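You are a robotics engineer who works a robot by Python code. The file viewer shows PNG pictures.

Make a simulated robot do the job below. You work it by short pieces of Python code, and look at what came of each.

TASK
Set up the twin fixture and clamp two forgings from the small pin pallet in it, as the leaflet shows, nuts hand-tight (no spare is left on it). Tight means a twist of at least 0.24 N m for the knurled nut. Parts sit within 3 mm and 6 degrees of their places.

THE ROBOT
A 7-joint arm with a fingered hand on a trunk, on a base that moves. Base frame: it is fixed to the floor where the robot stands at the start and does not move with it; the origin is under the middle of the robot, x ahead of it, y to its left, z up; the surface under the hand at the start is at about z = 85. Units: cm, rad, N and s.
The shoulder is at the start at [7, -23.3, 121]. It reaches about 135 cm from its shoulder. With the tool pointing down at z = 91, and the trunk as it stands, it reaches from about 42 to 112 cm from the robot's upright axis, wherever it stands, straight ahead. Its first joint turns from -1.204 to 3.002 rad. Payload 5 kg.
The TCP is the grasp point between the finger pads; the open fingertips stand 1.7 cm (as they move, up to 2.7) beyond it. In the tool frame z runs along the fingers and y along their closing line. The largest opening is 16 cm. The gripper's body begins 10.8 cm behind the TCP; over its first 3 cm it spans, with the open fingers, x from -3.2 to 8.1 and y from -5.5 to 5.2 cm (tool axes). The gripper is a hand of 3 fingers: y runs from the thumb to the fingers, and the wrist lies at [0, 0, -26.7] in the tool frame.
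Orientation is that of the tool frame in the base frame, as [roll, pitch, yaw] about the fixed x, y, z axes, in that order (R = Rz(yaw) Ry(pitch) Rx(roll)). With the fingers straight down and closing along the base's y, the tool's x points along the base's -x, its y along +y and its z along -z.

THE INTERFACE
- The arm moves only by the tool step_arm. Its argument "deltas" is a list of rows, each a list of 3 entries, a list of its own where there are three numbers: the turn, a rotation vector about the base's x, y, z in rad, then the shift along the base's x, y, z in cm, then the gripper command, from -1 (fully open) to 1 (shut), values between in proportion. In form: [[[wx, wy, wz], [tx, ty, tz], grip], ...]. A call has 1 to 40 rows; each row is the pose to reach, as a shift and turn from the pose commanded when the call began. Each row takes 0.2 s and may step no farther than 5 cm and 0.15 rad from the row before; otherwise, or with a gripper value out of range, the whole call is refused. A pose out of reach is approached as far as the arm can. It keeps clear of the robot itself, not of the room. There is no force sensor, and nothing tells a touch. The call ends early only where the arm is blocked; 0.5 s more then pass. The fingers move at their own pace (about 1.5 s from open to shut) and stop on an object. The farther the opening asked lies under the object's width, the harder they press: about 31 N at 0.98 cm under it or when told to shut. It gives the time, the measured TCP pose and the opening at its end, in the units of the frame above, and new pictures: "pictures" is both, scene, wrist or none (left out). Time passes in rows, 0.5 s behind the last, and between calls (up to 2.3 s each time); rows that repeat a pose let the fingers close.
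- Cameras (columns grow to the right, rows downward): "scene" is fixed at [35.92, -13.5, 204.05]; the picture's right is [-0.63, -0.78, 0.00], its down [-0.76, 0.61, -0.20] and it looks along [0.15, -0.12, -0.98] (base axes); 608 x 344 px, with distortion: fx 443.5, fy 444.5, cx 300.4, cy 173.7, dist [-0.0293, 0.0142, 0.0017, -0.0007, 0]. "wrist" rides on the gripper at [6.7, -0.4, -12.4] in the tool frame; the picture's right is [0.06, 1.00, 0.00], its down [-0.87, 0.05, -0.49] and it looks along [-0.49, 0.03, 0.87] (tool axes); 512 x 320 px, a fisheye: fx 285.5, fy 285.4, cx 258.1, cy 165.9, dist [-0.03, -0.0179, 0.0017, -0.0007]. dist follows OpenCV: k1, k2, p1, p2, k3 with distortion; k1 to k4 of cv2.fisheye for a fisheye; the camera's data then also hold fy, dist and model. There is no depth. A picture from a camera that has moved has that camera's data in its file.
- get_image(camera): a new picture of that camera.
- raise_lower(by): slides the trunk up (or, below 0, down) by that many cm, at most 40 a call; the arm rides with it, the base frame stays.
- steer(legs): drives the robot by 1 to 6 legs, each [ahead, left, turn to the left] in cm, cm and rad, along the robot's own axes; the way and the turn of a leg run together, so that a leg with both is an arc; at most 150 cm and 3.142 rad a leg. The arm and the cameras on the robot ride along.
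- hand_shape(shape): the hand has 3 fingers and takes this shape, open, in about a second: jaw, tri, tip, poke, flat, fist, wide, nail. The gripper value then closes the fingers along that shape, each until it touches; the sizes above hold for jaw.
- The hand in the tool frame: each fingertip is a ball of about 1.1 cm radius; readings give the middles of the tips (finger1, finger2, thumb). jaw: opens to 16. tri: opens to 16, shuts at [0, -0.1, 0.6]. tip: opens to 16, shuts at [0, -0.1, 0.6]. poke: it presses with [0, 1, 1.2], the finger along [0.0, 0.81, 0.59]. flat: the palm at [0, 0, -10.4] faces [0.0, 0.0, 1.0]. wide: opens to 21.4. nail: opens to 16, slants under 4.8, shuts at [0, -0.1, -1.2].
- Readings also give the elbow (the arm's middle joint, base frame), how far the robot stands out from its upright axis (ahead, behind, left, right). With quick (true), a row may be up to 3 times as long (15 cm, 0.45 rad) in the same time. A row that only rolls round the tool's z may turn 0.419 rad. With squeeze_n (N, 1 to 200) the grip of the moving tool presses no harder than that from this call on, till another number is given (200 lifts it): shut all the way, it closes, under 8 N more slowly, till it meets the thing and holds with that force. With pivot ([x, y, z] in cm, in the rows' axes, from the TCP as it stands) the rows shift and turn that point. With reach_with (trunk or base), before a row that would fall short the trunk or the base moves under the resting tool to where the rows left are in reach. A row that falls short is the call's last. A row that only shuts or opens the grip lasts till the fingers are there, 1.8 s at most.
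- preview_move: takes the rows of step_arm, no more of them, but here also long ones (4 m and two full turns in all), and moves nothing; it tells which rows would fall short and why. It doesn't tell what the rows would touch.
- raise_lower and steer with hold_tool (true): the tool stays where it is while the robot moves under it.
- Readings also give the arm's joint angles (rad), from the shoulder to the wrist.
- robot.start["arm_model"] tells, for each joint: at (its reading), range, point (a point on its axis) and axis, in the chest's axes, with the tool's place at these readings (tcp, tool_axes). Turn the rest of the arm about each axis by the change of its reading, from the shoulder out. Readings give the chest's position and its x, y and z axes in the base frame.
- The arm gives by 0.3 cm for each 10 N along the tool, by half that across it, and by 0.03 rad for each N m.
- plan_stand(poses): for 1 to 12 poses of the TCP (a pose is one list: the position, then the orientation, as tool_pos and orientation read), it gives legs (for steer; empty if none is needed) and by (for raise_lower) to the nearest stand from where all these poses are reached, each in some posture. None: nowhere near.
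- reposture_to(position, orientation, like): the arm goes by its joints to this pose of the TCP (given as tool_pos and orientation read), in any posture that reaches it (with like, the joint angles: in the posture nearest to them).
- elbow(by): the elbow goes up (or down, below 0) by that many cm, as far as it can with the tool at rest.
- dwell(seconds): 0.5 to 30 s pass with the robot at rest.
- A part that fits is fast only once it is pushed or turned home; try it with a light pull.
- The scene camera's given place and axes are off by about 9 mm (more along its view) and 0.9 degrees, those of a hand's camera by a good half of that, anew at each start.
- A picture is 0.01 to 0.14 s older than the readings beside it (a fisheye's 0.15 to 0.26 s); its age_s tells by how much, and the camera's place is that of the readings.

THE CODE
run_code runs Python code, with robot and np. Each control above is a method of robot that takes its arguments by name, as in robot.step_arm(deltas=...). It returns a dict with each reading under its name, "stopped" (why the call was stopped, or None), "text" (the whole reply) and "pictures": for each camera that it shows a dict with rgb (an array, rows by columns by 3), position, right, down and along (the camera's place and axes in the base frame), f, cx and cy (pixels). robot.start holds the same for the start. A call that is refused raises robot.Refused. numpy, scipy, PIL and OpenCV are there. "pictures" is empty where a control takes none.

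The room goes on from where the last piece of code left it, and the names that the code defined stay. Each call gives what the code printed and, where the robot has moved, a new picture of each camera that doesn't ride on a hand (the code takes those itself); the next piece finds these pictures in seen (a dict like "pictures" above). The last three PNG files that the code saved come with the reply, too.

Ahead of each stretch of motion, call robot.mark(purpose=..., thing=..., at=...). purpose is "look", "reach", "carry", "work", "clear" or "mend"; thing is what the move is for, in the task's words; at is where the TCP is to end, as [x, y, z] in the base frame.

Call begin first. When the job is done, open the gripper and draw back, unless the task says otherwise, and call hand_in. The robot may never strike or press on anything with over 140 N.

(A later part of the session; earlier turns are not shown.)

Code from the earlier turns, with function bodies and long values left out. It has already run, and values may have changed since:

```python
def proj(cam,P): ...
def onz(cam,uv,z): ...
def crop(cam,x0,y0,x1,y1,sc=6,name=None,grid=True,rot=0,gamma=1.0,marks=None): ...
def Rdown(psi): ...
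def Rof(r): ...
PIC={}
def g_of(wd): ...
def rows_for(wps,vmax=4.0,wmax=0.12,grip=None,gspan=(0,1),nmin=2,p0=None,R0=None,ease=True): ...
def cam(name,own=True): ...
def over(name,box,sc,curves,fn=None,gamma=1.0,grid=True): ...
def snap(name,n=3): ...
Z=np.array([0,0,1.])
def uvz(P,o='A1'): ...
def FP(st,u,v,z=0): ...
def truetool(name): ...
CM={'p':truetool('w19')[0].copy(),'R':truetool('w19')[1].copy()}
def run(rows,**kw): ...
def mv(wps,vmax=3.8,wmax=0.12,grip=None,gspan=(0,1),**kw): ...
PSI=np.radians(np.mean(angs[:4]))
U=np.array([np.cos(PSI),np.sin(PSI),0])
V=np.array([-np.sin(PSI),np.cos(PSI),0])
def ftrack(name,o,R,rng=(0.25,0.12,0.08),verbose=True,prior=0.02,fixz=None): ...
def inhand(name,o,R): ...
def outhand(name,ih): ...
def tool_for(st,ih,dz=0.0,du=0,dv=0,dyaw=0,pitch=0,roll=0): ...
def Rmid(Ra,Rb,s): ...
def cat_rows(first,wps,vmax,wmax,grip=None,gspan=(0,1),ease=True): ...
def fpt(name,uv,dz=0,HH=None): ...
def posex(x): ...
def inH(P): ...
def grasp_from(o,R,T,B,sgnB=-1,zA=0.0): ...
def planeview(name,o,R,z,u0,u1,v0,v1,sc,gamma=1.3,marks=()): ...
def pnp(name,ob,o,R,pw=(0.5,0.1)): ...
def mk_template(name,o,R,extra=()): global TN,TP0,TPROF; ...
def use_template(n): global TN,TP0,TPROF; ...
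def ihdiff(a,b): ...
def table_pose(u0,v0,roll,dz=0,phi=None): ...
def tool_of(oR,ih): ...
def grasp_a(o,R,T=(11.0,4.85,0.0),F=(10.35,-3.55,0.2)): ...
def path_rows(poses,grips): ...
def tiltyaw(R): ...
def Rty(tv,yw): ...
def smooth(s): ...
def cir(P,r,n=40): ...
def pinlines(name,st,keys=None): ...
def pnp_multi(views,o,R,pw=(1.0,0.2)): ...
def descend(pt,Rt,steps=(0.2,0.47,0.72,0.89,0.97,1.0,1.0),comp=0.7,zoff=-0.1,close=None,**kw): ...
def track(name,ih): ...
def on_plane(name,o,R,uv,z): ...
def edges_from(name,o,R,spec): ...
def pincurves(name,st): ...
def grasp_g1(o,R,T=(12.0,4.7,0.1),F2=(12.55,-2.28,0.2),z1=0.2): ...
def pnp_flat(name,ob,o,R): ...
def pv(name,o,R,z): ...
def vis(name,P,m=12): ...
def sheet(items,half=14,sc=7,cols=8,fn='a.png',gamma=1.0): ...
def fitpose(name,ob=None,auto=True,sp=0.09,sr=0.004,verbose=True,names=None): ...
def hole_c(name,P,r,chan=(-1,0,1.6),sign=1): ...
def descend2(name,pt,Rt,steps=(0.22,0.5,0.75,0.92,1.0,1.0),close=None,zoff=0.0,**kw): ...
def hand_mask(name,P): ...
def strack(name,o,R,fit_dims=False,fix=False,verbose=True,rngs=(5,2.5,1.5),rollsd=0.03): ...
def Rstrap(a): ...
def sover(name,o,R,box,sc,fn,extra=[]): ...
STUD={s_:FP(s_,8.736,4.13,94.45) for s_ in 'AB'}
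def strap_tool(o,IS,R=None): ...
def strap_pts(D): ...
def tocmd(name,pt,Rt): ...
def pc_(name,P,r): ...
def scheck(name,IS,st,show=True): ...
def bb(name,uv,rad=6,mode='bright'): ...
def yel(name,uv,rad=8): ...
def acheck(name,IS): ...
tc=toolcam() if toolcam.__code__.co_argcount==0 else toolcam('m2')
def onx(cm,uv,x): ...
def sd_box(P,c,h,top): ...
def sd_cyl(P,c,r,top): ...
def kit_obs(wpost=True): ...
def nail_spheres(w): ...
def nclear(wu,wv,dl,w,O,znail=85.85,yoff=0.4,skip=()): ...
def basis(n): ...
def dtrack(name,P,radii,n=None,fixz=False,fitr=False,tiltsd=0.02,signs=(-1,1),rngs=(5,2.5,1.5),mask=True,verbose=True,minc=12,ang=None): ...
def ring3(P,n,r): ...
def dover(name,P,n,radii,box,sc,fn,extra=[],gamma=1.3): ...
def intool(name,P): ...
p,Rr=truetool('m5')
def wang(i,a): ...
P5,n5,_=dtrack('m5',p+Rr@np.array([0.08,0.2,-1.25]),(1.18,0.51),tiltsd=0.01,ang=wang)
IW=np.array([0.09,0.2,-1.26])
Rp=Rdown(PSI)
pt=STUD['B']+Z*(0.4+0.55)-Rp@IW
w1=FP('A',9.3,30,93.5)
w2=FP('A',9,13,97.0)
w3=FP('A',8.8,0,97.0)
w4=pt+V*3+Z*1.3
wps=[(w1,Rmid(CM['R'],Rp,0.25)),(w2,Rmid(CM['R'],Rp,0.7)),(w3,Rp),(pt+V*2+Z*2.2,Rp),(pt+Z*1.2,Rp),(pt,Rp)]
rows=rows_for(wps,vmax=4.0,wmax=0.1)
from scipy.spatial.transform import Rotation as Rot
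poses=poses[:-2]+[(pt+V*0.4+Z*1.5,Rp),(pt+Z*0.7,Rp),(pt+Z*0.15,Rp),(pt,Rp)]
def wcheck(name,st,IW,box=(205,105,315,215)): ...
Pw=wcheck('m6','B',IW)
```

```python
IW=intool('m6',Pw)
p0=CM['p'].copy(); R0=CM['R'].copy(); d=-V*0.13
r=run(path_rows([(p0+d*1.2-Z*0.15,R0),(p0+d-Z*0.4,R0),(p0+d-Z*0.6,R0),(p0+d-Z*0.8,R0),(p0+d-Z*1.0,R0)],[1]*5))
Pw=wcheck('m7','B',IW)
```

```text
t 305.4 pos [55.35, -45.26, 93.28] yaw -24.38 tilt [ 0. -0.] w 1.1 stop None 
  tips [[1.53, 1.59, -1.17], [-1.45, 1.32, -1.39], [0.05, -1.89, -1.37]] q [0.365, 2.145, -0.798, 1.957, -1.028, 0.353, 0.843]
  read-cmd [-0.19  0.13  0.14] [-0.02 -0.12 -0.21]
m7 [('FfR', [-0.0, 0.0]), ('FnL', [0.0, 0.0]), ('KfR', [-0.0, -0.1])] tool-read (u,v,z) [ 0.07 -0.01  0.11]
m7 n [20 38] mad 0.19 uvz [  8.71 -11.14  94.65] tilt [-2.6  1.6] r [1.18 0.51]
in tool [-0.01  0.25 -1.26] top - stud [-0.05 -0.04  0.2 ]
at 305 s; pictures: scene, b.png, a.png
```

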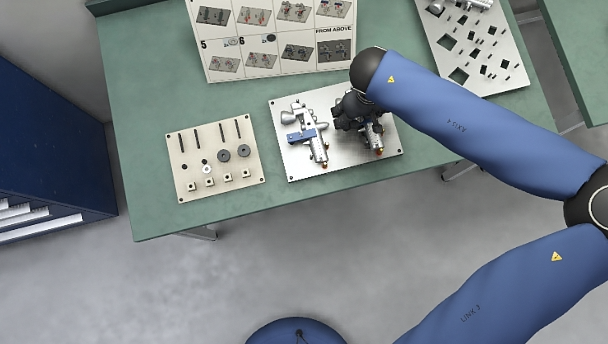

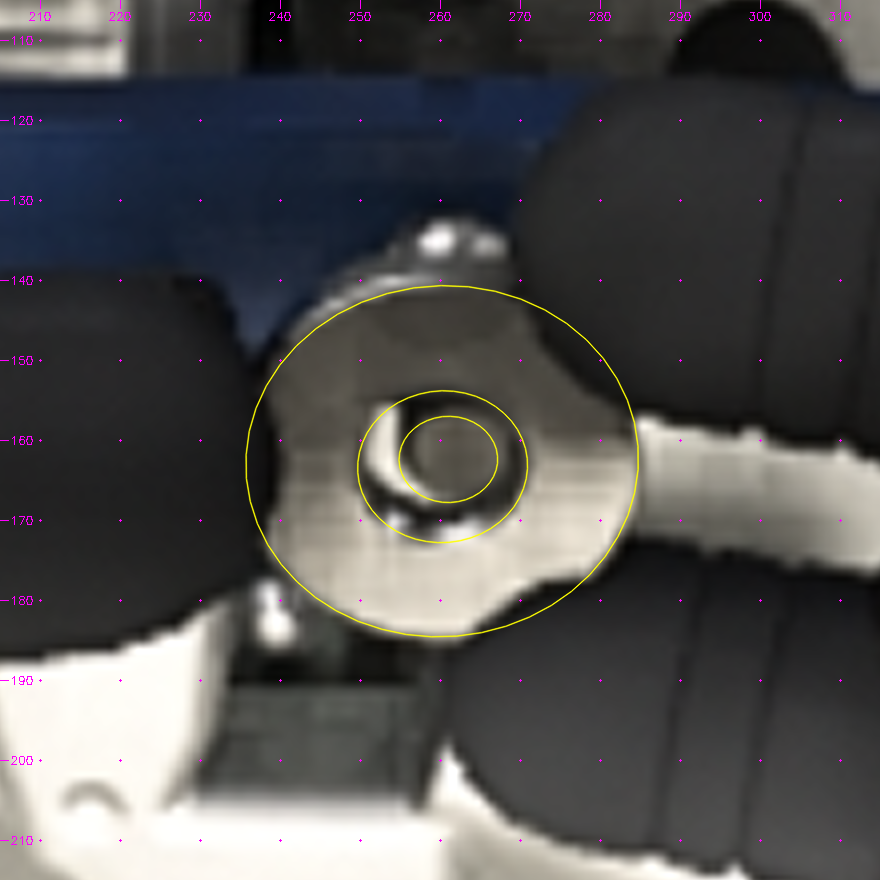

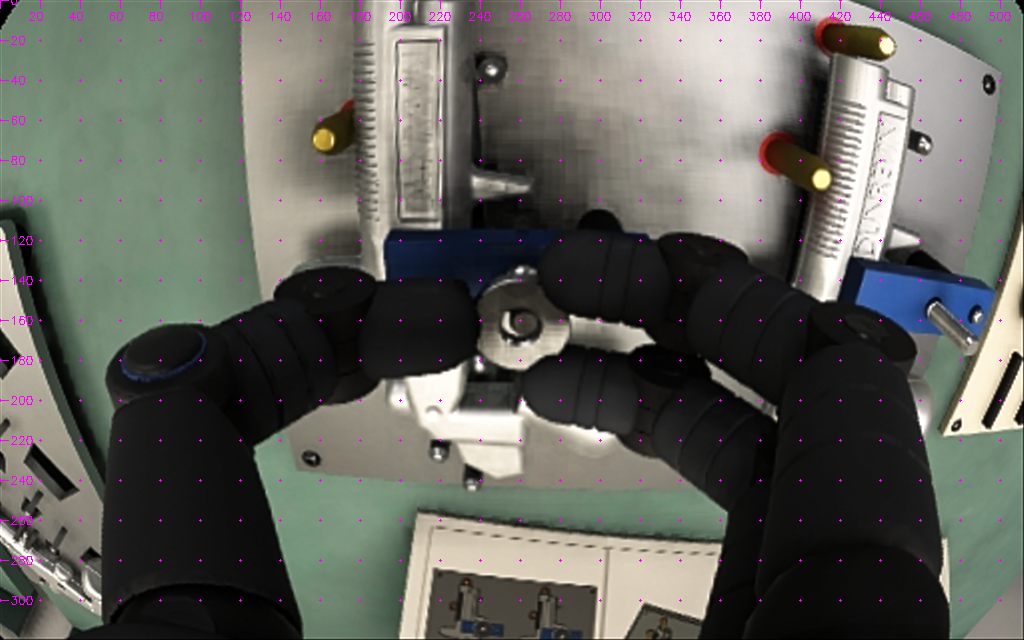

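```python
p0=CM['p'].copy(); R0=CM['R'].copy(); d=V*0.06+U*0.08
r=run(path_rows([(p0+d,R0),(p0+d-Z*0.25,R0),(p0+d-Z*0.65,R0),(p0+d-Z*1.1,R0),(p0+d-Z*1.45,R0),(p0+d-Z*1.6,R0)],[1]*6))
Pw=wcheck('m8','B',IW)
```

```text
t 306.8 pos [55.62, -45.22, 91.64] yaw -24.38 tilt [ 0. -0.] w 1.1 stop None 
  tips [[1.53, 1.59, -1.17], [-1.55, 1.41, -1.23], [0.05, -1.89, -1.37]] q [0.36, 2.122, -0.81, 1.955, -1.018, 0.328, 0.848]
  read-cmd [-0.01  0.15  0.1 ] [-0.02 -0.12 -0.21]
m8 [('FfR', [-0.0, -0.0]), ('KfR', [-0.0, 0.0])] tool-read (u,v,z) [-0.   -0.04  0.01]
m8 n [15 44] mad 0.22 uvz [  8.86 -11.04  92.91] tilt [-0.9  0. ] r [1.18 0.51]
in tool [-0.    0.23 -1.26] top - stud [ 0.1   0.05 -1.54]
at 307 s; pictures: scene, b.png, a.png
```

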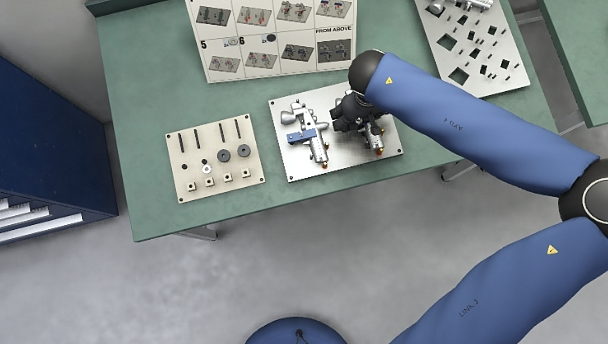

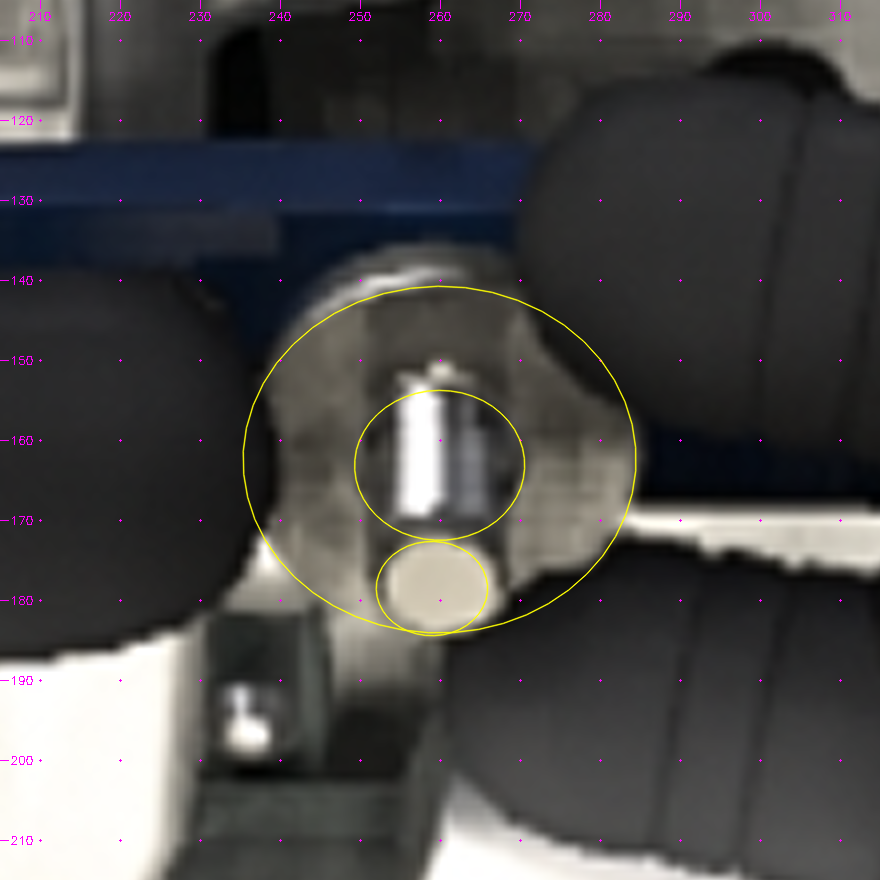

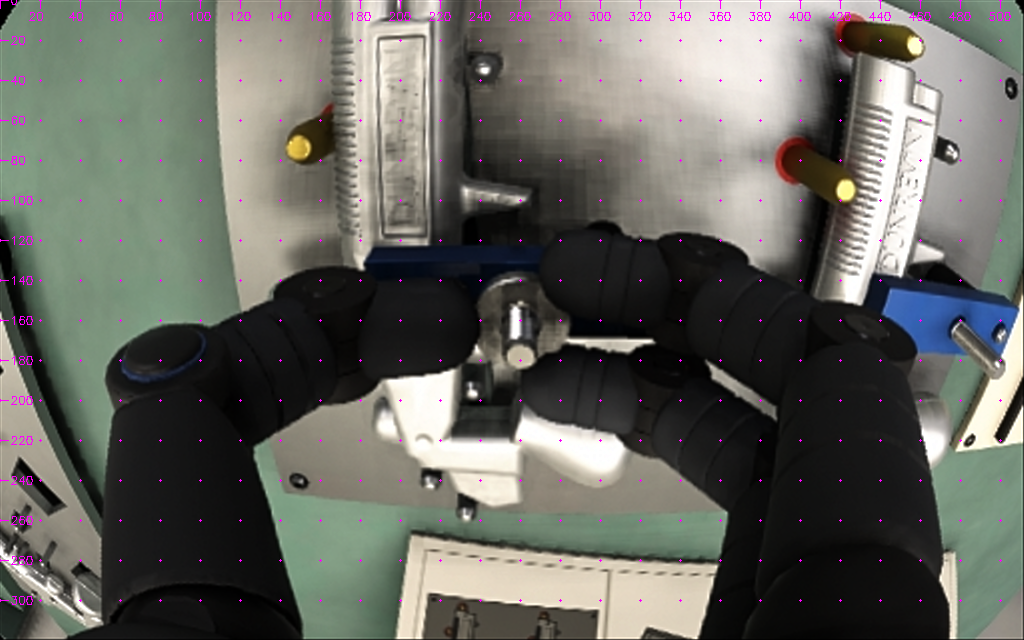

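```python
crop(PIC['m1'],40,100,160,230,8,'a.png',gamma=2.3)
crop(PIC['k10'],50,100,230,240,6,'b.png',gamma=2.3)
print(onx(tc,(110,137),1.15), onx(tc,(73,178),1.5), onx(tc,(418,130),2.55))
print('k10',onx(tc,(169,143),1.15),PIC['k10']['tips'])
for n in PIC:
    if PIC[n].get('width') is not None and PIC[n]['width']>5: print(n,PIC[n]['width'],PIC[n].get('shape'),end='; ')
```

```text
[ 1.15 -7.33 -1.44] [ 1.5  -6.75 -5.83] [ 2.55  7.94 -1.57]
k10 [ 1.15 -3.96 -1.9 ] [[ 1.44  2.93  0.6 ]
 [-1.52  3.06  0.59]
 [ 0.04 -3.12  0.4 ]]
w0 15.99 jaw; s0 15.99 jaw; w1 16.0 tri; s1 16.0 tri; w2 16.0 tri; s2 16.0 tri; w3 16.0 tri; s3 16.0 tri; f1 15.92 jaw; f2 15.92 jaw; f3 10.52 jaw; f4 10.46 jaw; f5 9.17 jaw; f6 9.17 jaw; f7 9.01 jaw; f8 9.01 jaw; g2 11.19 jaw; g3 6.77 jaw; g8 7.73 jaw; g9 8.32 jaw; g10 6.11 jaw; g17 6.45 jaw; h1 5.44 jaw; h6 6.15 jaw; h7 7.1 jaw; h10 10.13 jaw; h11 8.94 jaw; h12 7.72 jaw; h13 7.72 jaw; h14 11.03 jaw; h15 8.44 jaw; h16 6.48 jaw; h17 6.4 jaw; h18 6.4 jaw; h19 6.4 jaw; h20 6.4 jaw; h21 6.4 jaw; h22 10.78 jaw; m1 15.85 nail;
at 307 s; pictures: a.png, b.png
```

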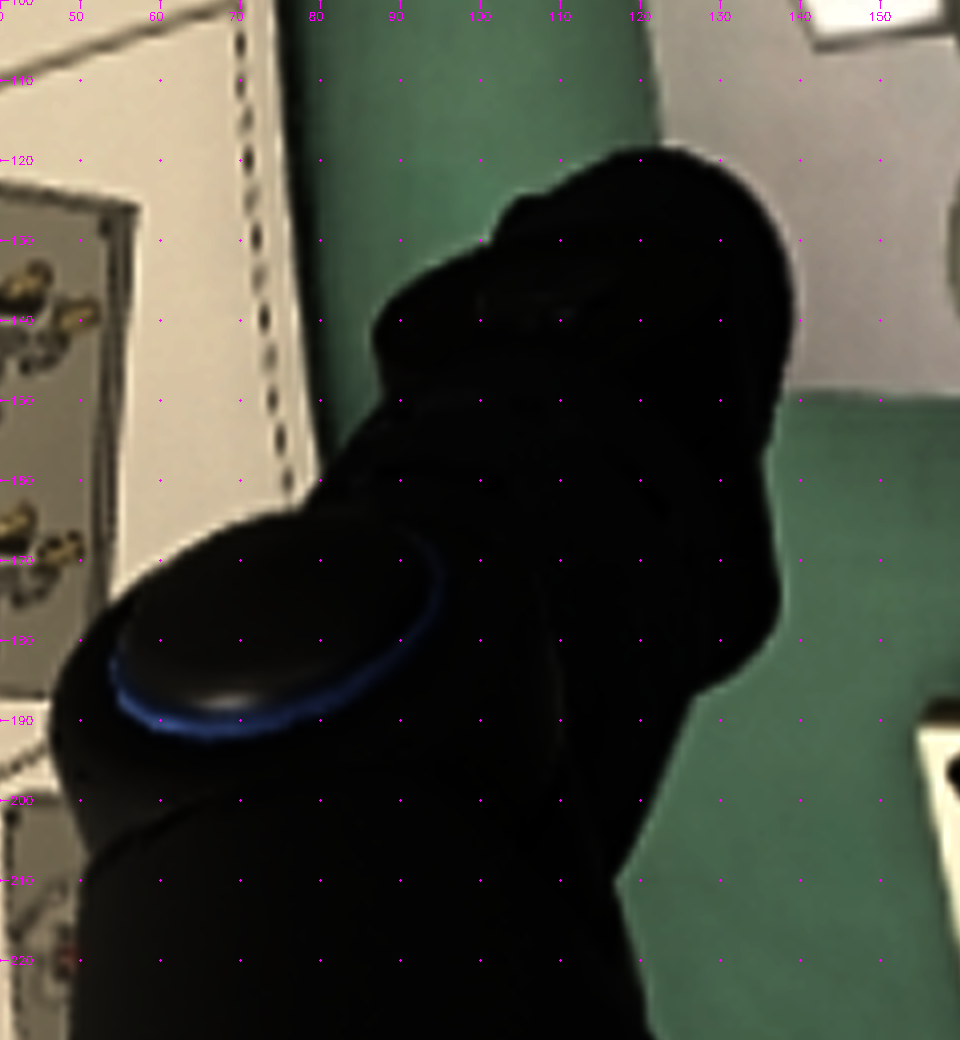

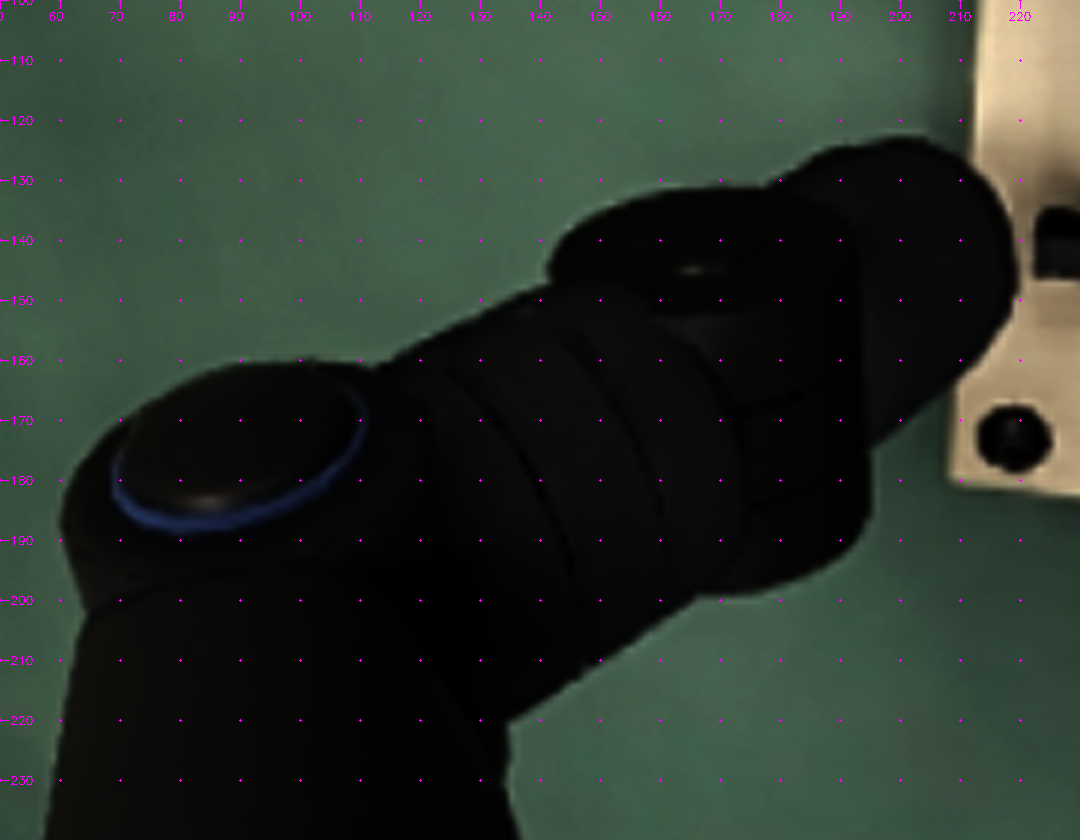

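```python
robot.mark(purpose='clear',thing='washer',at=[float(x) for x in CM['p']+Z*5])
p0=CM['p'].copy(); R0=CM['R'].copy()
g=g_of(3.0)
rows=path_rows([(p0,R0),(p0+Z*0.3,R0),(p0+Z*1.5,R0),(p0+Z*3.2,R0),(p0+Z*4.6,R0),(p0+Z*5.3,R0)],[g]*6)
r=run(rows)
snap('m9'); fitpose('m9')
P9,n9,_=dtrack('m9',np.r_[STUD['B'][:2],91.9],(1.18,),fixz=True,tiltsd=0.01,signs=(0,))
dover('m9',P9,n9,(1.18,),[205,75,315,185],8,'b.png',extra=[pc_('m9',STUD['B'],0.3)],gamma=1.2)
```

```text
t 309.2 pos [55.8, -45.4, 96.88] yaw -24.38 tilt [ 0. -0.] w 2.89 stop None 
  tips [[1.46, 2.64, -1.06], [-1.54, 2.58, -1.25], [-0.02, -2.68, -1.28]] q [0.356, 2.185, -0.756, 1.948, -1.052, 0.407, 0.836]
  read-cmd [ 0.17 -0.03  0.04] [-0.06 -0.22 -0.21]
m9 [('FfR', [0.1, -0.0]), ('FnL', [-0.1, 0.0])] tool-read (u,v,z) [-0.02  0.07 -0.25]
m9 n [56] mad 0.26 uvz [  8.93 -11.12  91.9 ] tilt [-3.8 -1. ] r [1.18]
at 309 s; pictures: scene, b.png
```

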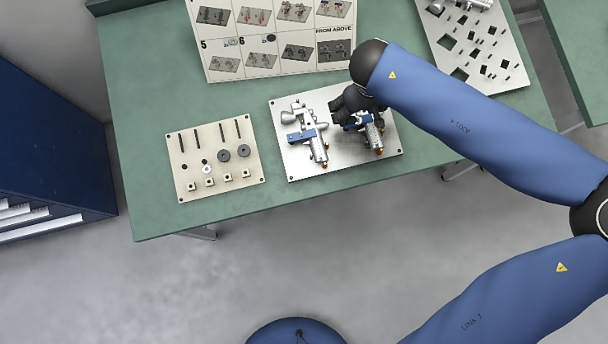

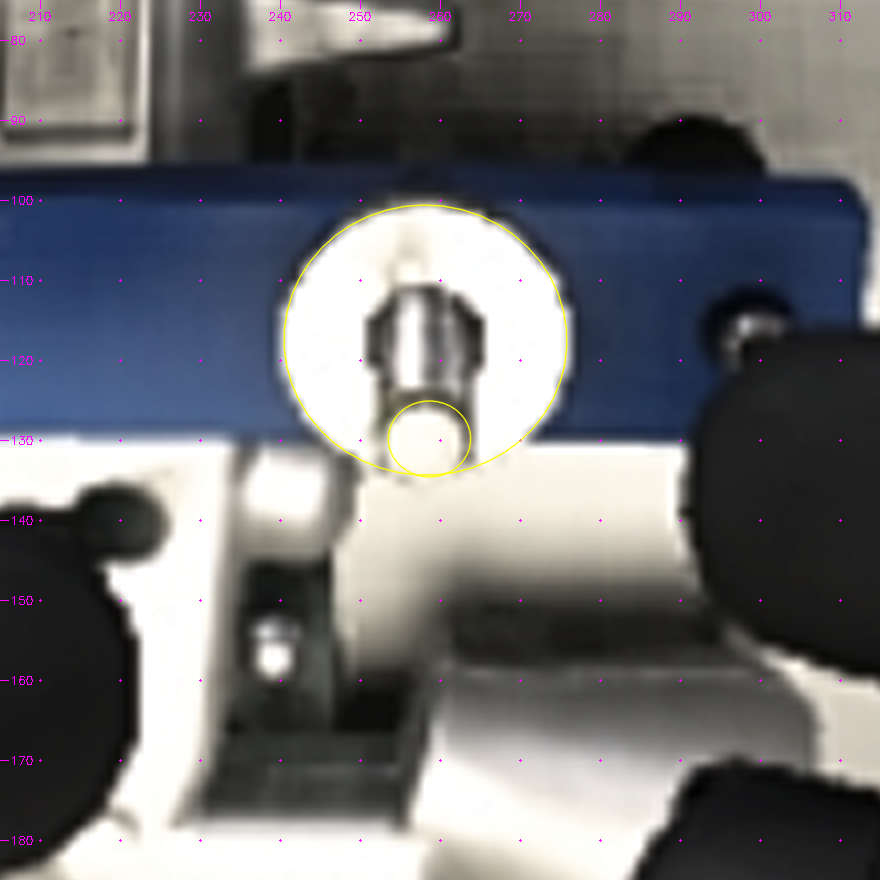

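```python
WF=FP('A',7.29,30.99,86.25)
Rp=Rdown(PSI); g11=g_of(11.0)
th_t=np.array([0,-6.65,0.6])
pt=WF+Z*(1.03+1.4)-Rp@th_t
print(pt,uvz(pt))
wps=[(FP('A',8.5,2,97.6),Rp),(FP('A',8.1,14,97.3),Rp),(FP('A',7.4,33,92.3),Rp),(pt,Rp)]
rows=rows_for(wps,vmax=4.5,wmax=0.1,grip=g11,gspan=(0.1,0.6))
print([np.round(uvz(CM['p']+np.array(r_[1])),1).tolist()+[round(r_[2],2)] for r_ in rows]); print(robot.preview_move(deltas=rows)['text'])
robot.mark(purpose='reach',thing='washer',at=[float(pt[0]),float(pt[1]),87.8])
r=mv(wps,vmax=4.5,wmax=0.1,grip=g11,gspan=(0.1,0.6))
snap('m10'); fitpose('m10')
crop(PIC['m10'],0,0,512,320,2,'a.png',gamma=1.5)
```

```text
[74.21  0.01 89.28] [ 7.29 37.64 89.28]
[[8.9, -9.9, 97.0, 0.62], [8.7, -6.4, 97.3, 0.54], [8.5, -2.2, 97.5, 0.4], [8.3, 2.0, 97.6, 0.25], [8.2, 6.2, 97.5, 0.11], [8.1, 10.4, 97.4, -0.03], [7.9, 14.5, 97.2, -0.18], [7.8, 18.7, 96.7, -0.32], [7.6, 22.8, 95.8, -0.38], [7.4, 26.8, 94.6, -0.38], [7.3, 30.8, 93.2, -0.38], [7.2, 34.6, 91.4, -0.38], [7.1, 36.8, 89.9, -0.38], [7.1, 37.6, 89.2, -0.38]]
every row is in reach
fingertips at the last pose, as now bent (base frame): [[73.7, 3.0, 90.3], [76.4, 1.7, 90.4], [72.9, -2.4, 90.5]]
t 312.6 pos [74.17, -0.02, 89.14] yaw -24.38 tilt [ 0. -0.] w 10.96 stop None 
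  tips [[1.48, 6.53, 0.73], [-1.47, 6.43, 0.74], [-0.09, -6.73, 0.52]] q [-0.731, 2.363, 0.403, 2.014, -0.895, 0.3, 1.686]
  read-cmd [-0.04 -0.03 -0.14] [-0.13 -0.07 -0.21]
m10 [('FfL', [-0.0, 0.1]), ('KnR', [0.1, -0.0]), ('KnL', [-0.1, 0.0]), ('KfL', [0.0, -0.0])] tool-read (u,v,z) [-0.03 -0.08 -0.19]
at 313 s; pictures: scene, a.png
```

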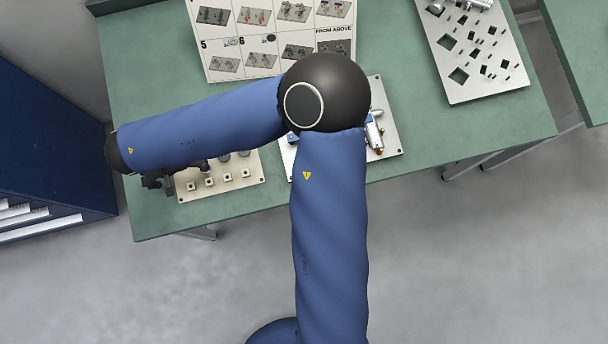

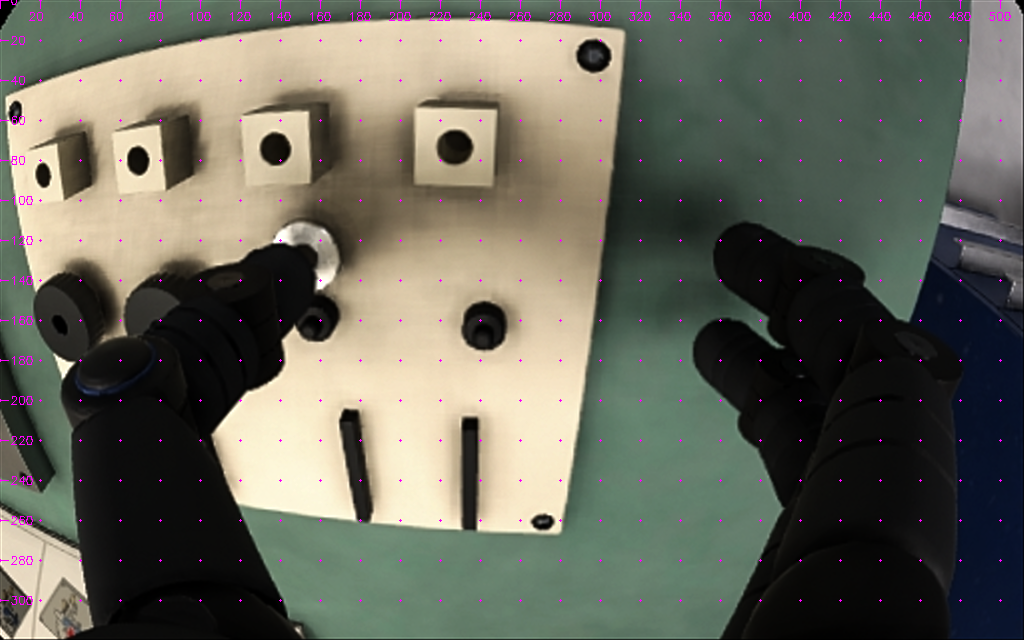

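```python
print(onx(tc,(113,141),1.15))
def ballc(name,i,r_):
    t=np.array(PIC[name]['tips'][i]); d=t-np.array(tc['position']); d/=np.linalg.norm(d)
    a=np.cross(d,[0,1,0]); a/=np.linalg.norm(a); b=np.cross(d,a); th=np.linspace(0,2*np.pi,40)
    return (proj(tc,t+r_*(np.outer(np.cos(th),a)+np.outer(np.sin(th),b))),1)
over('m10',np.array([85,95,185,185]),9,[ballc('m10',2,1.15),pc_('m10',WF,1.18)],'a.png',gamma=2.0)
p,Rr=truetool('m10'); tp=p+Rr@np.array(PIC['m10']['tips'][2]); print(uvz(tp),uvz(WF))
```

```text
[ 1.15 -6.92 -1.89]
[ 7.29 30.79 88.43] [ 7.29 30.99 86.25]
at 313 s; pictures: a.png
```

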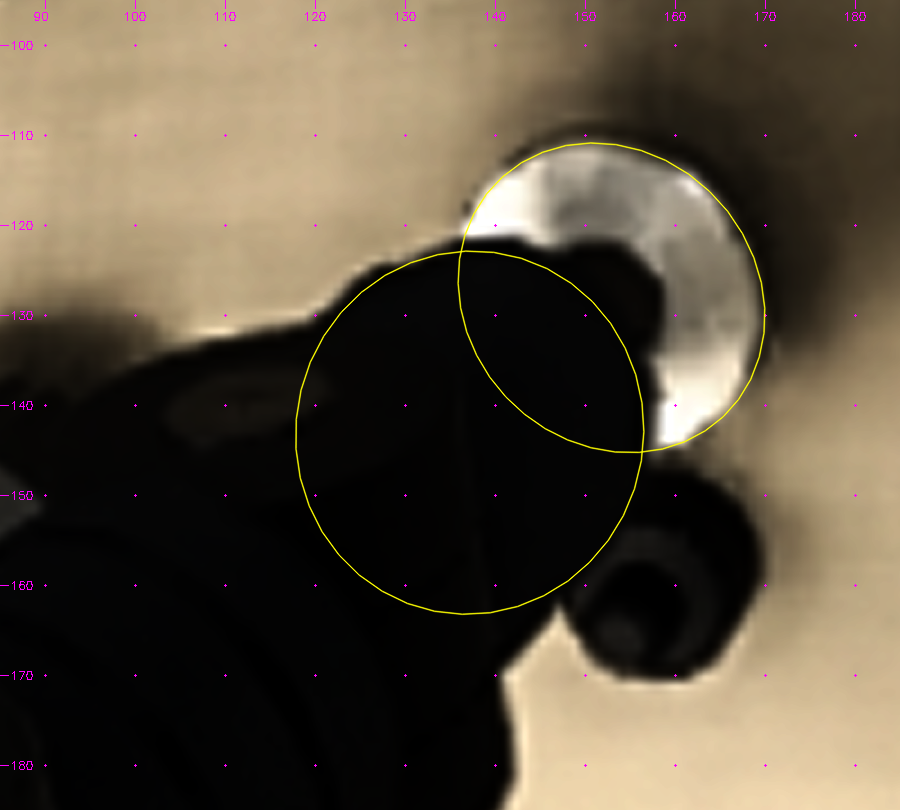

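```python
p0=CM['p'].copy(); R0=CM['R'].copy()
robot.mark(purpose='work',thing='washer',at=[float(x) for x in p0-Z*1.35+V*6.8-U*0.5])
d=U*0.06+V*0.13
dv=(V*6.7-U*0.55)/6.72
b=p0+d-Z*1.35
r=run(path_rows([(p0+d-Z*0.5,R0),(p0+d-Z*1.0,R0),(p0+d-Z*1.25,R0),(b,R0),(b+dv*0.3,R0),(b+dv*0.9,R0),(b+dv*1.5,R0),(b+dv*1.8,R0)],[g11]*8))
snap('m11'); fitpose('m11')
p,Rr=truetool('m11'); tp=p+Rr@np.array(PIC['m11']['tips'][2]); print(uvz(tp))
over('m11',np.array([85,95,185,185]),9,[ballc('m11',2,1.15),pc_('m11',WF+dv*1.8,1.18)],'a.png',gamma=2.0)
```

```text
t 314.6 pos [74.98, 1.96, 87.89] yaw -24.39 tilt [-0.   -0.01] w 10.99 stop None 
  tips [[1.48, 6.53, 0.73], [-1.47, 6.43, 0.74], [-0.09, -6.73, 0.52]] q [-0.775, 2.398, 0.428, 1.995, -0.88, 0.297, 1.712]
  read-cmd [ 0.06  0.16 -0.04] [-0.34  0.03 -0.21]
m11 [('KnL', [-0.0, 0.0]), ('KfL', [-0.0, -0.0])] tool-read (u,v,z) [ 0.03 -0.2  -0.  ]
[ 7.29 32.8  87.43]
at 315 s; pictures: scene, a.png
```

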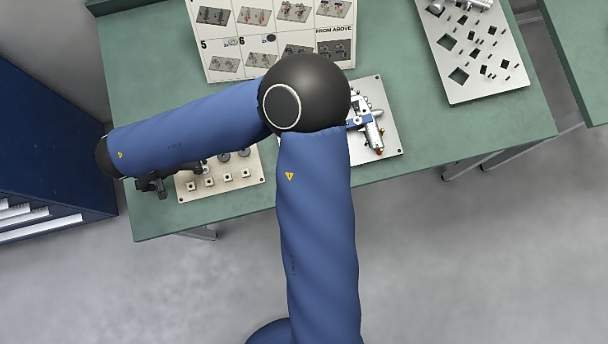

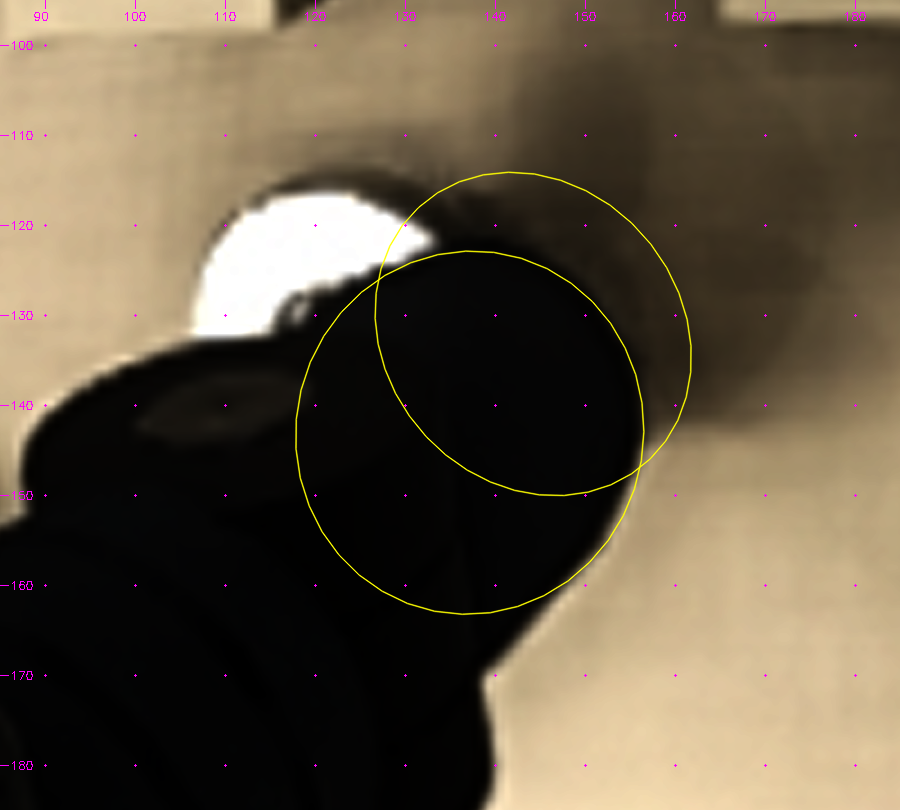

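```python
c=cam('m11')
P0=onz(c,np.array([124,134.]),86.25).ravel(); print(uvz(P0))
Pn,nn,_=dtrack('m11',P0,(1.17,),fixz=True,tiltsd=0.001,signs=(-1,),ang=lambda i,a:(-185<a<-55 or a>175),minc=25)
dover('m11',Pn,nn,(1.17,0.5),[85,95,185,185],9,'a.png',gamma=1.5)
```

```text
[ 7.27 31.38 86.25]
m11 n [20] mad 0.12 uvz [ 7.27 31.27 86.25] tilt [-0.  0.] r [1.17]
at 315 s; pictures: a.png
```

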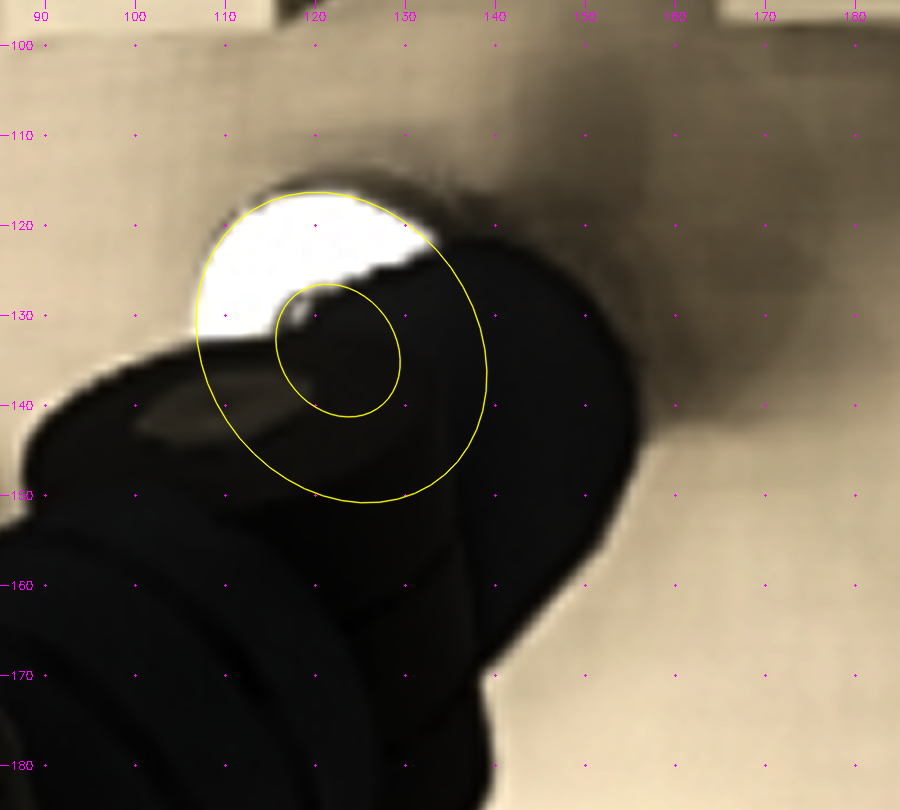

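```python
WF=Pn.copy()
robot.mark(purpose='mend',thing='washer',at=[float(x) for x in CM['p']-Z*0.5+V*1.5])
p0=CM['p'].copy(); R0=CM['R'].copy(); g13=g_of(13.5)
d=-V*0.35
b=p0+d-Z*0.55
r=run(path_rows([(p0+Z*0.45,R0),(p0+d*0.6+Z*0.55,R0),(p0+d+Z*0.45,R0),(p0+d+Z*0.1,R0),(p0+d-Z*0.3,R0),(b,R0),(b,R0),(b+dv*0.3,R0),(b+dv*0.9,R0),(b+dv*1.4,R0),(b+dv*1.6,R0)],[g11]+[g13]*10))
snap('m12'); fitpose('m12')
p,Rr=truetool('m12'); tp=p+Rr@np.array(PIC['m12']['tips'][2]); print(uvz(tp))
over('m12',np.array([65,95,165,185]),9,[ballc('m12',2,1.15),pc_('m12',WF+dv*1.6,1.18)],'a.png',gamma=2.0)
```

```text
t 317.4 pos [75.21, 2.96, 87.81] yaw -24.39 tilt [-0.01 -0.02] w 13.61 stop None 
  tips [[1.49, 7.84, 0.75], [-1.47, 7.78, 0.67], [-0.03, -8.14, 0.54]] q [-0.805, 2.412, 0.463, 1.979, -0.902, 0.3, 1.723]
  read-cmd [-0.1  -0.03  0.43] [-1.09  0.3  -0.21]
m12 [('KnL', [-0.0, 0.0]), ('KfL', [0.0, -0.1])] tool-read (u,v,z) [ 0.07 -0.07 -0.12]
[ 7.07 32.52 87.32]
at 317 s; pictures: scene, a.png
```

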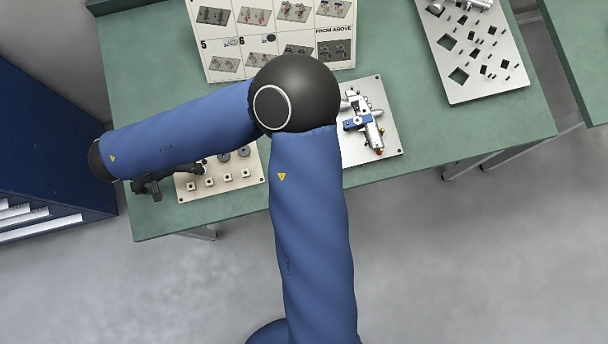

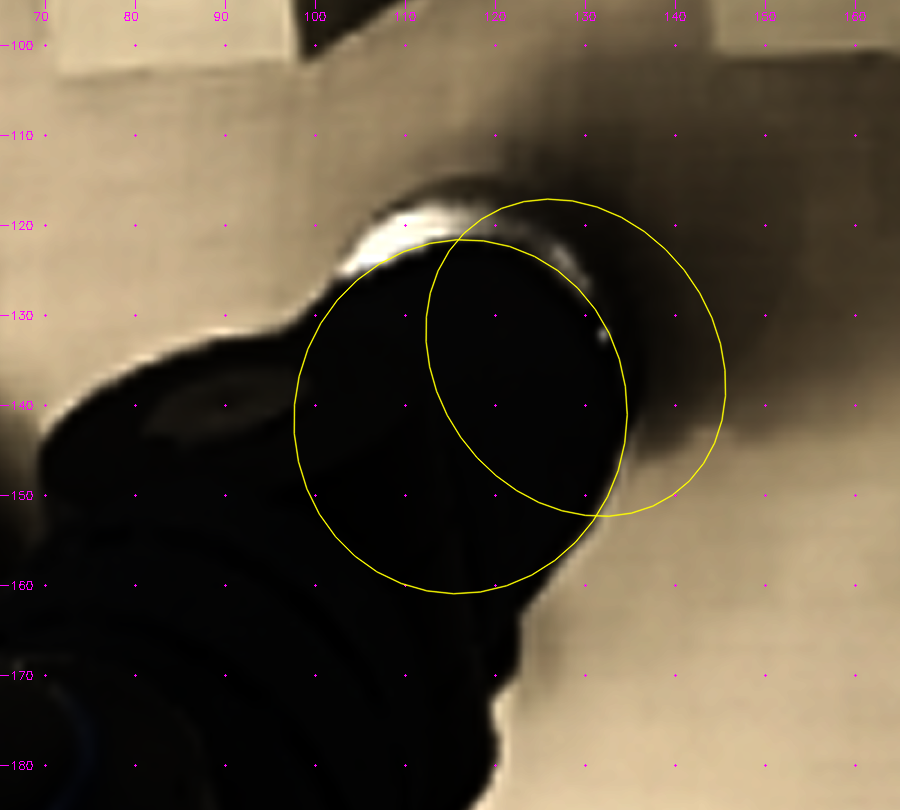

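```python
snap('m13'); fitpose('m13')
p,Rr=truetool('m13'); tp=p+Rr@np.array(PIC['m13']['tips'][2]); print(uvz(tp),PIC['m13']['tips'],PIC['m13']['age_s'])
c=cam('m13')
P0=onz(c,np.array([117,135.]),86.25).ravel(); print(uvz(P0))
Pn,nn,_=dtrack('m13',P0,(1.17,),fixz=True,tiltsd=0.001,signs=(-1,),ang=lambda i,a:(-150<a<-25),minc=10,rngs=(2.5,1.5))
dover('m13',Pn,nn,(1.17,0.5),[85,100,150,165],14,'a.png',gamma=1.8)
crop(PIC['m13'],0,0,512,320,2,'b.png',gamma=1.5)
```

```text
m13 [('KnL', [-0.0, 0.0]), ('KfL', [0.0, -0.1])] tool-read (u,v,z) [ 0.07 -0.07 -0.12]
[ 7.07 32.52 87.32] [[ 1.49  7.84  0.75]
 [-1.47  7.78  0.67]
 [-0.03 -8.14  0.54]] 0.241
[ 7.16 32.02 86.25]
m13 n [20] mad 0.33 uvz [ 7.15 32.11 86.25] tilt [0. 0.] r [1.17]
at 317 s; pictures: a.png, b.png
```

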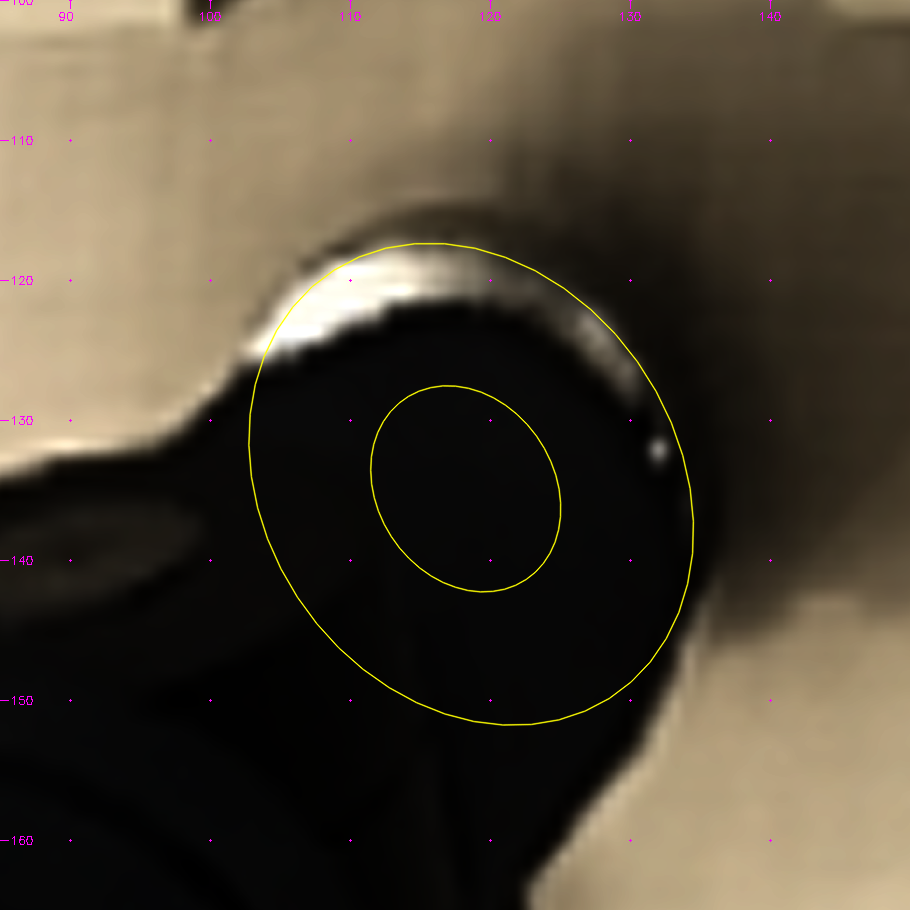

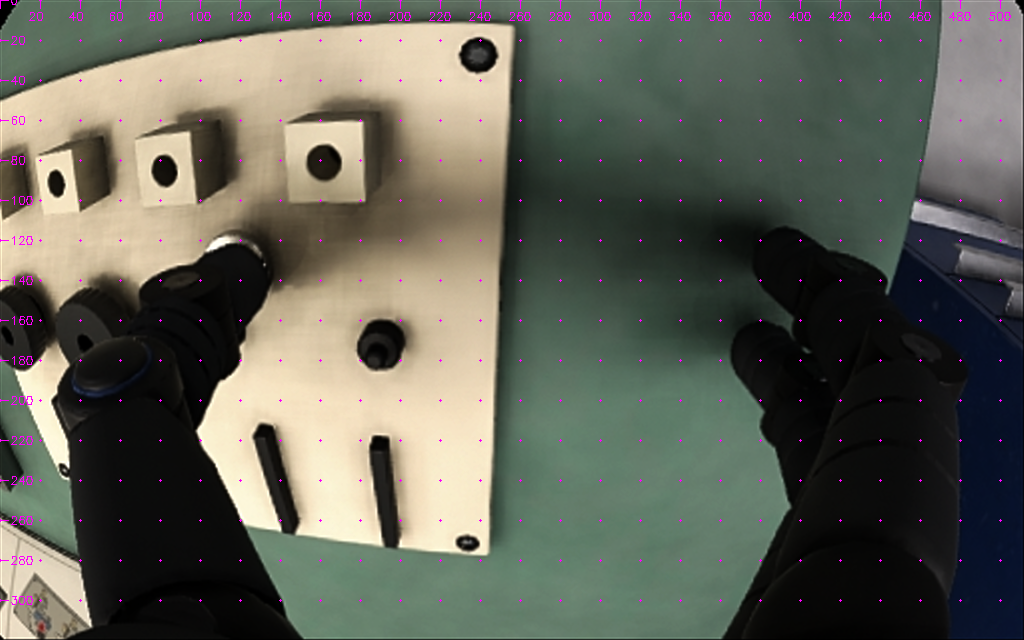

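```python
def slide(name,dist,steps):
    p0=CM['p'].copy(); R0=CM['R'].copy()
    r=run(path_rows([(p0+dv*dist*s,R0) for s in steps],[g13]*len(steps)))
    snap(name); fitpose(name)
    p,Rr=truetool(name); tp=p+Rr@np.array(PIC[name]['tips'][2]); print('thumb',uvz(tp))
    P0=onz(cam(name),np.array([118,135.]),86.25).ravel()
    Pn,nn,_=dtrack(name,P0,(1.17,),fixz=True,tiltsd=0.001,signs=(-1,),ang=lambda i,a:(-150<a<-25),minc=10,rngs=(4,2.5,1.5))
    dover(name,Pn,nn,(1.17,0.5),[75,100,150,165],12,'a.png',gamma=1.8)
    return Pn
robot.mark(purpose='work',thing='washer',at=[float(x) for x in CM['p']+dv*5.7])
Pn=slide('m14',1.5,(0.2,0.55,0.87,1.0))
```

```text
t 318.7 pos [75.8, 4.29, 87.87] yaw -24.39 tilt [-0.01 -0.02] w 13.46 stop None 
  tips [[1.49, 7.84, 0.75], [-1.47, 7.78, 0.67], [0.05, -7.79, 0.65]] q [-0.819, 2.435, 0.478, 1.965, -0.897, 0.309, 1.738]
  read-cmd [-0.01 -0.12  0.49] [-1.09  0.3  -0.21]
m14 [('KnL', [0.0, 0.0]), ('KfL', [-0.0, -0.0])] tool-read (u,v,z) [ 0.03  0.01 -0.08]
thumb [ 6.93 34.4  87.29]
m14 n [15] mad 0.06 uvz [ 7.12 33.17 86.25] tilt [-0. -0.] r [1.17]
at 319 s; pictures: scene, a.png
```

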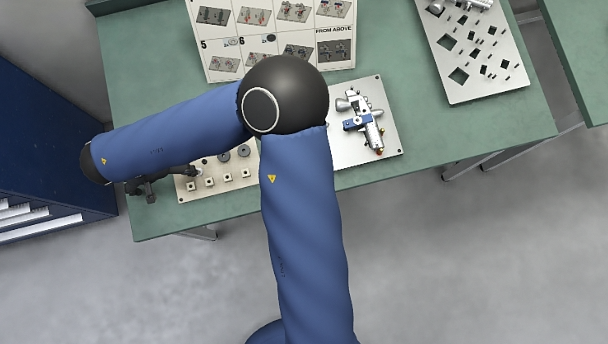

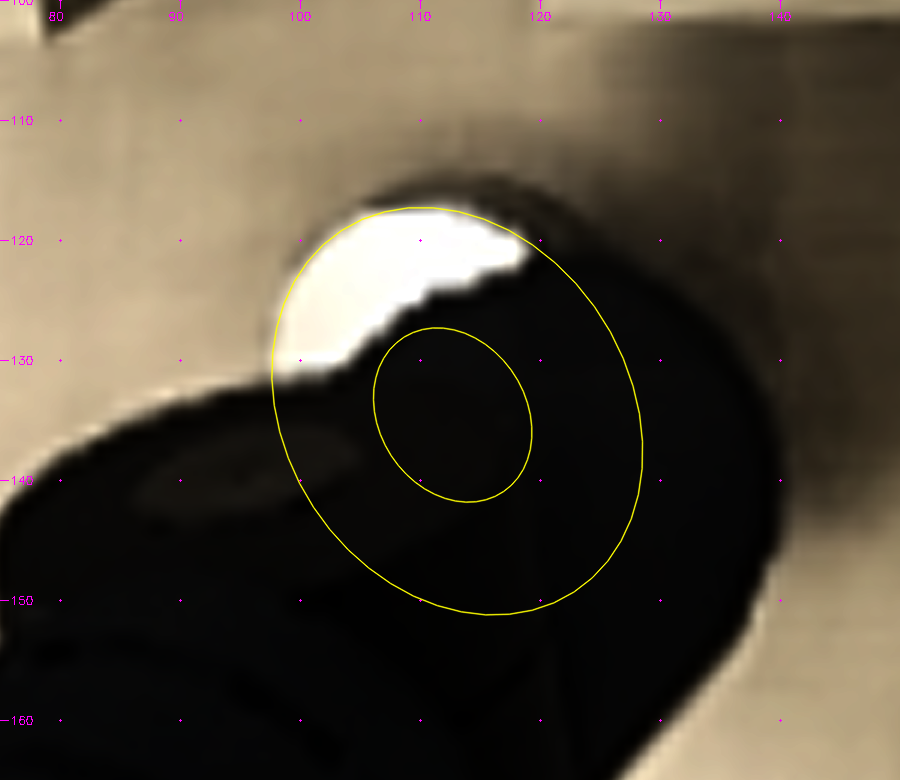

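```python
WF=Pn.copy()
p0=CM['p'].copy(); R0=CM['R'].copy()
p,Rr=truetool('m14'); tp=p+Rr@np.array(PIC['m14']['tips'][2])
tgt=WF-V*2.3+U*0.03; d=tgt-tp; d[2]=0; print(uvz(tgt),d@U,d@V)
robot.mark(purpose='mend',thing='washer',at=[float(x) for x in p0+d+Z*0.1])
r=run(path_rows([(p0+Z*0.7,R0),(p0+Z*1.2+d*0.3,R0),(p0+Z*1.2+d*0.75,R0),(p0+Z*0.9+d,R0),(p0+Z*0.35+d,R0),(p0+Z*0.1+d,R0)],[g13]*6))
def wlook(name,P0,box=(90,90,200,180)):
    snap(name); fitpose(name)
    p,Rr=truetool(name); tp=p+Rr@np.array(PIC[name]['tips'][2]); print('thumb',uvz(tp))
    Pn,nn,_=dtrack(name,P0,(1.17,),fixz=True,tiltsd=0.001,signs=(-1,),ang=lambda i,a:(-120<a<80),minc=10,rngs=(5,2.5,1.5))
    dover(name,Pn,nn,(1.17,0.5),box,9,'a.png',extra=[ballc(name,2,1.15)],gamma=1.8)
    return Pn,tp
Pn,tp=wlook('m15',WF)
```

```text
[ 7.15 30.88 86.25] 0.21671255940081263 -3.5253806028023895
t 320.3 pos [74.54, 1.04, 87.57] yaw -24.38 tilt [0. 0.] w 13.49 stop None 
  tips [[1.49, 7.84, 0.75], [-1.47, 7.78, 0.67], [-0.03, -7.86, 0.49]] q [-0.777, 2.367, 0.435, 2.004, -0.895, 0.279, 1.696]
  read-cmd [-0.03 -0.06  0.09] [ 0.04 -0.14 -0.21]
m15 [('KnL', [-0.0, 0.0]), ('KfL', [0.0, -0.0])] tool-read (u,v,z) [ 0.08 -0.01 -0.03]
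thumb [ 7.25 30.85 87.04]
m15 n [29] mad 0.4 uvz [ 7.05 33.29 86.25] tilt [-0. -0.] r [1.17]
at 320 s; pictures: scene, a.png
```

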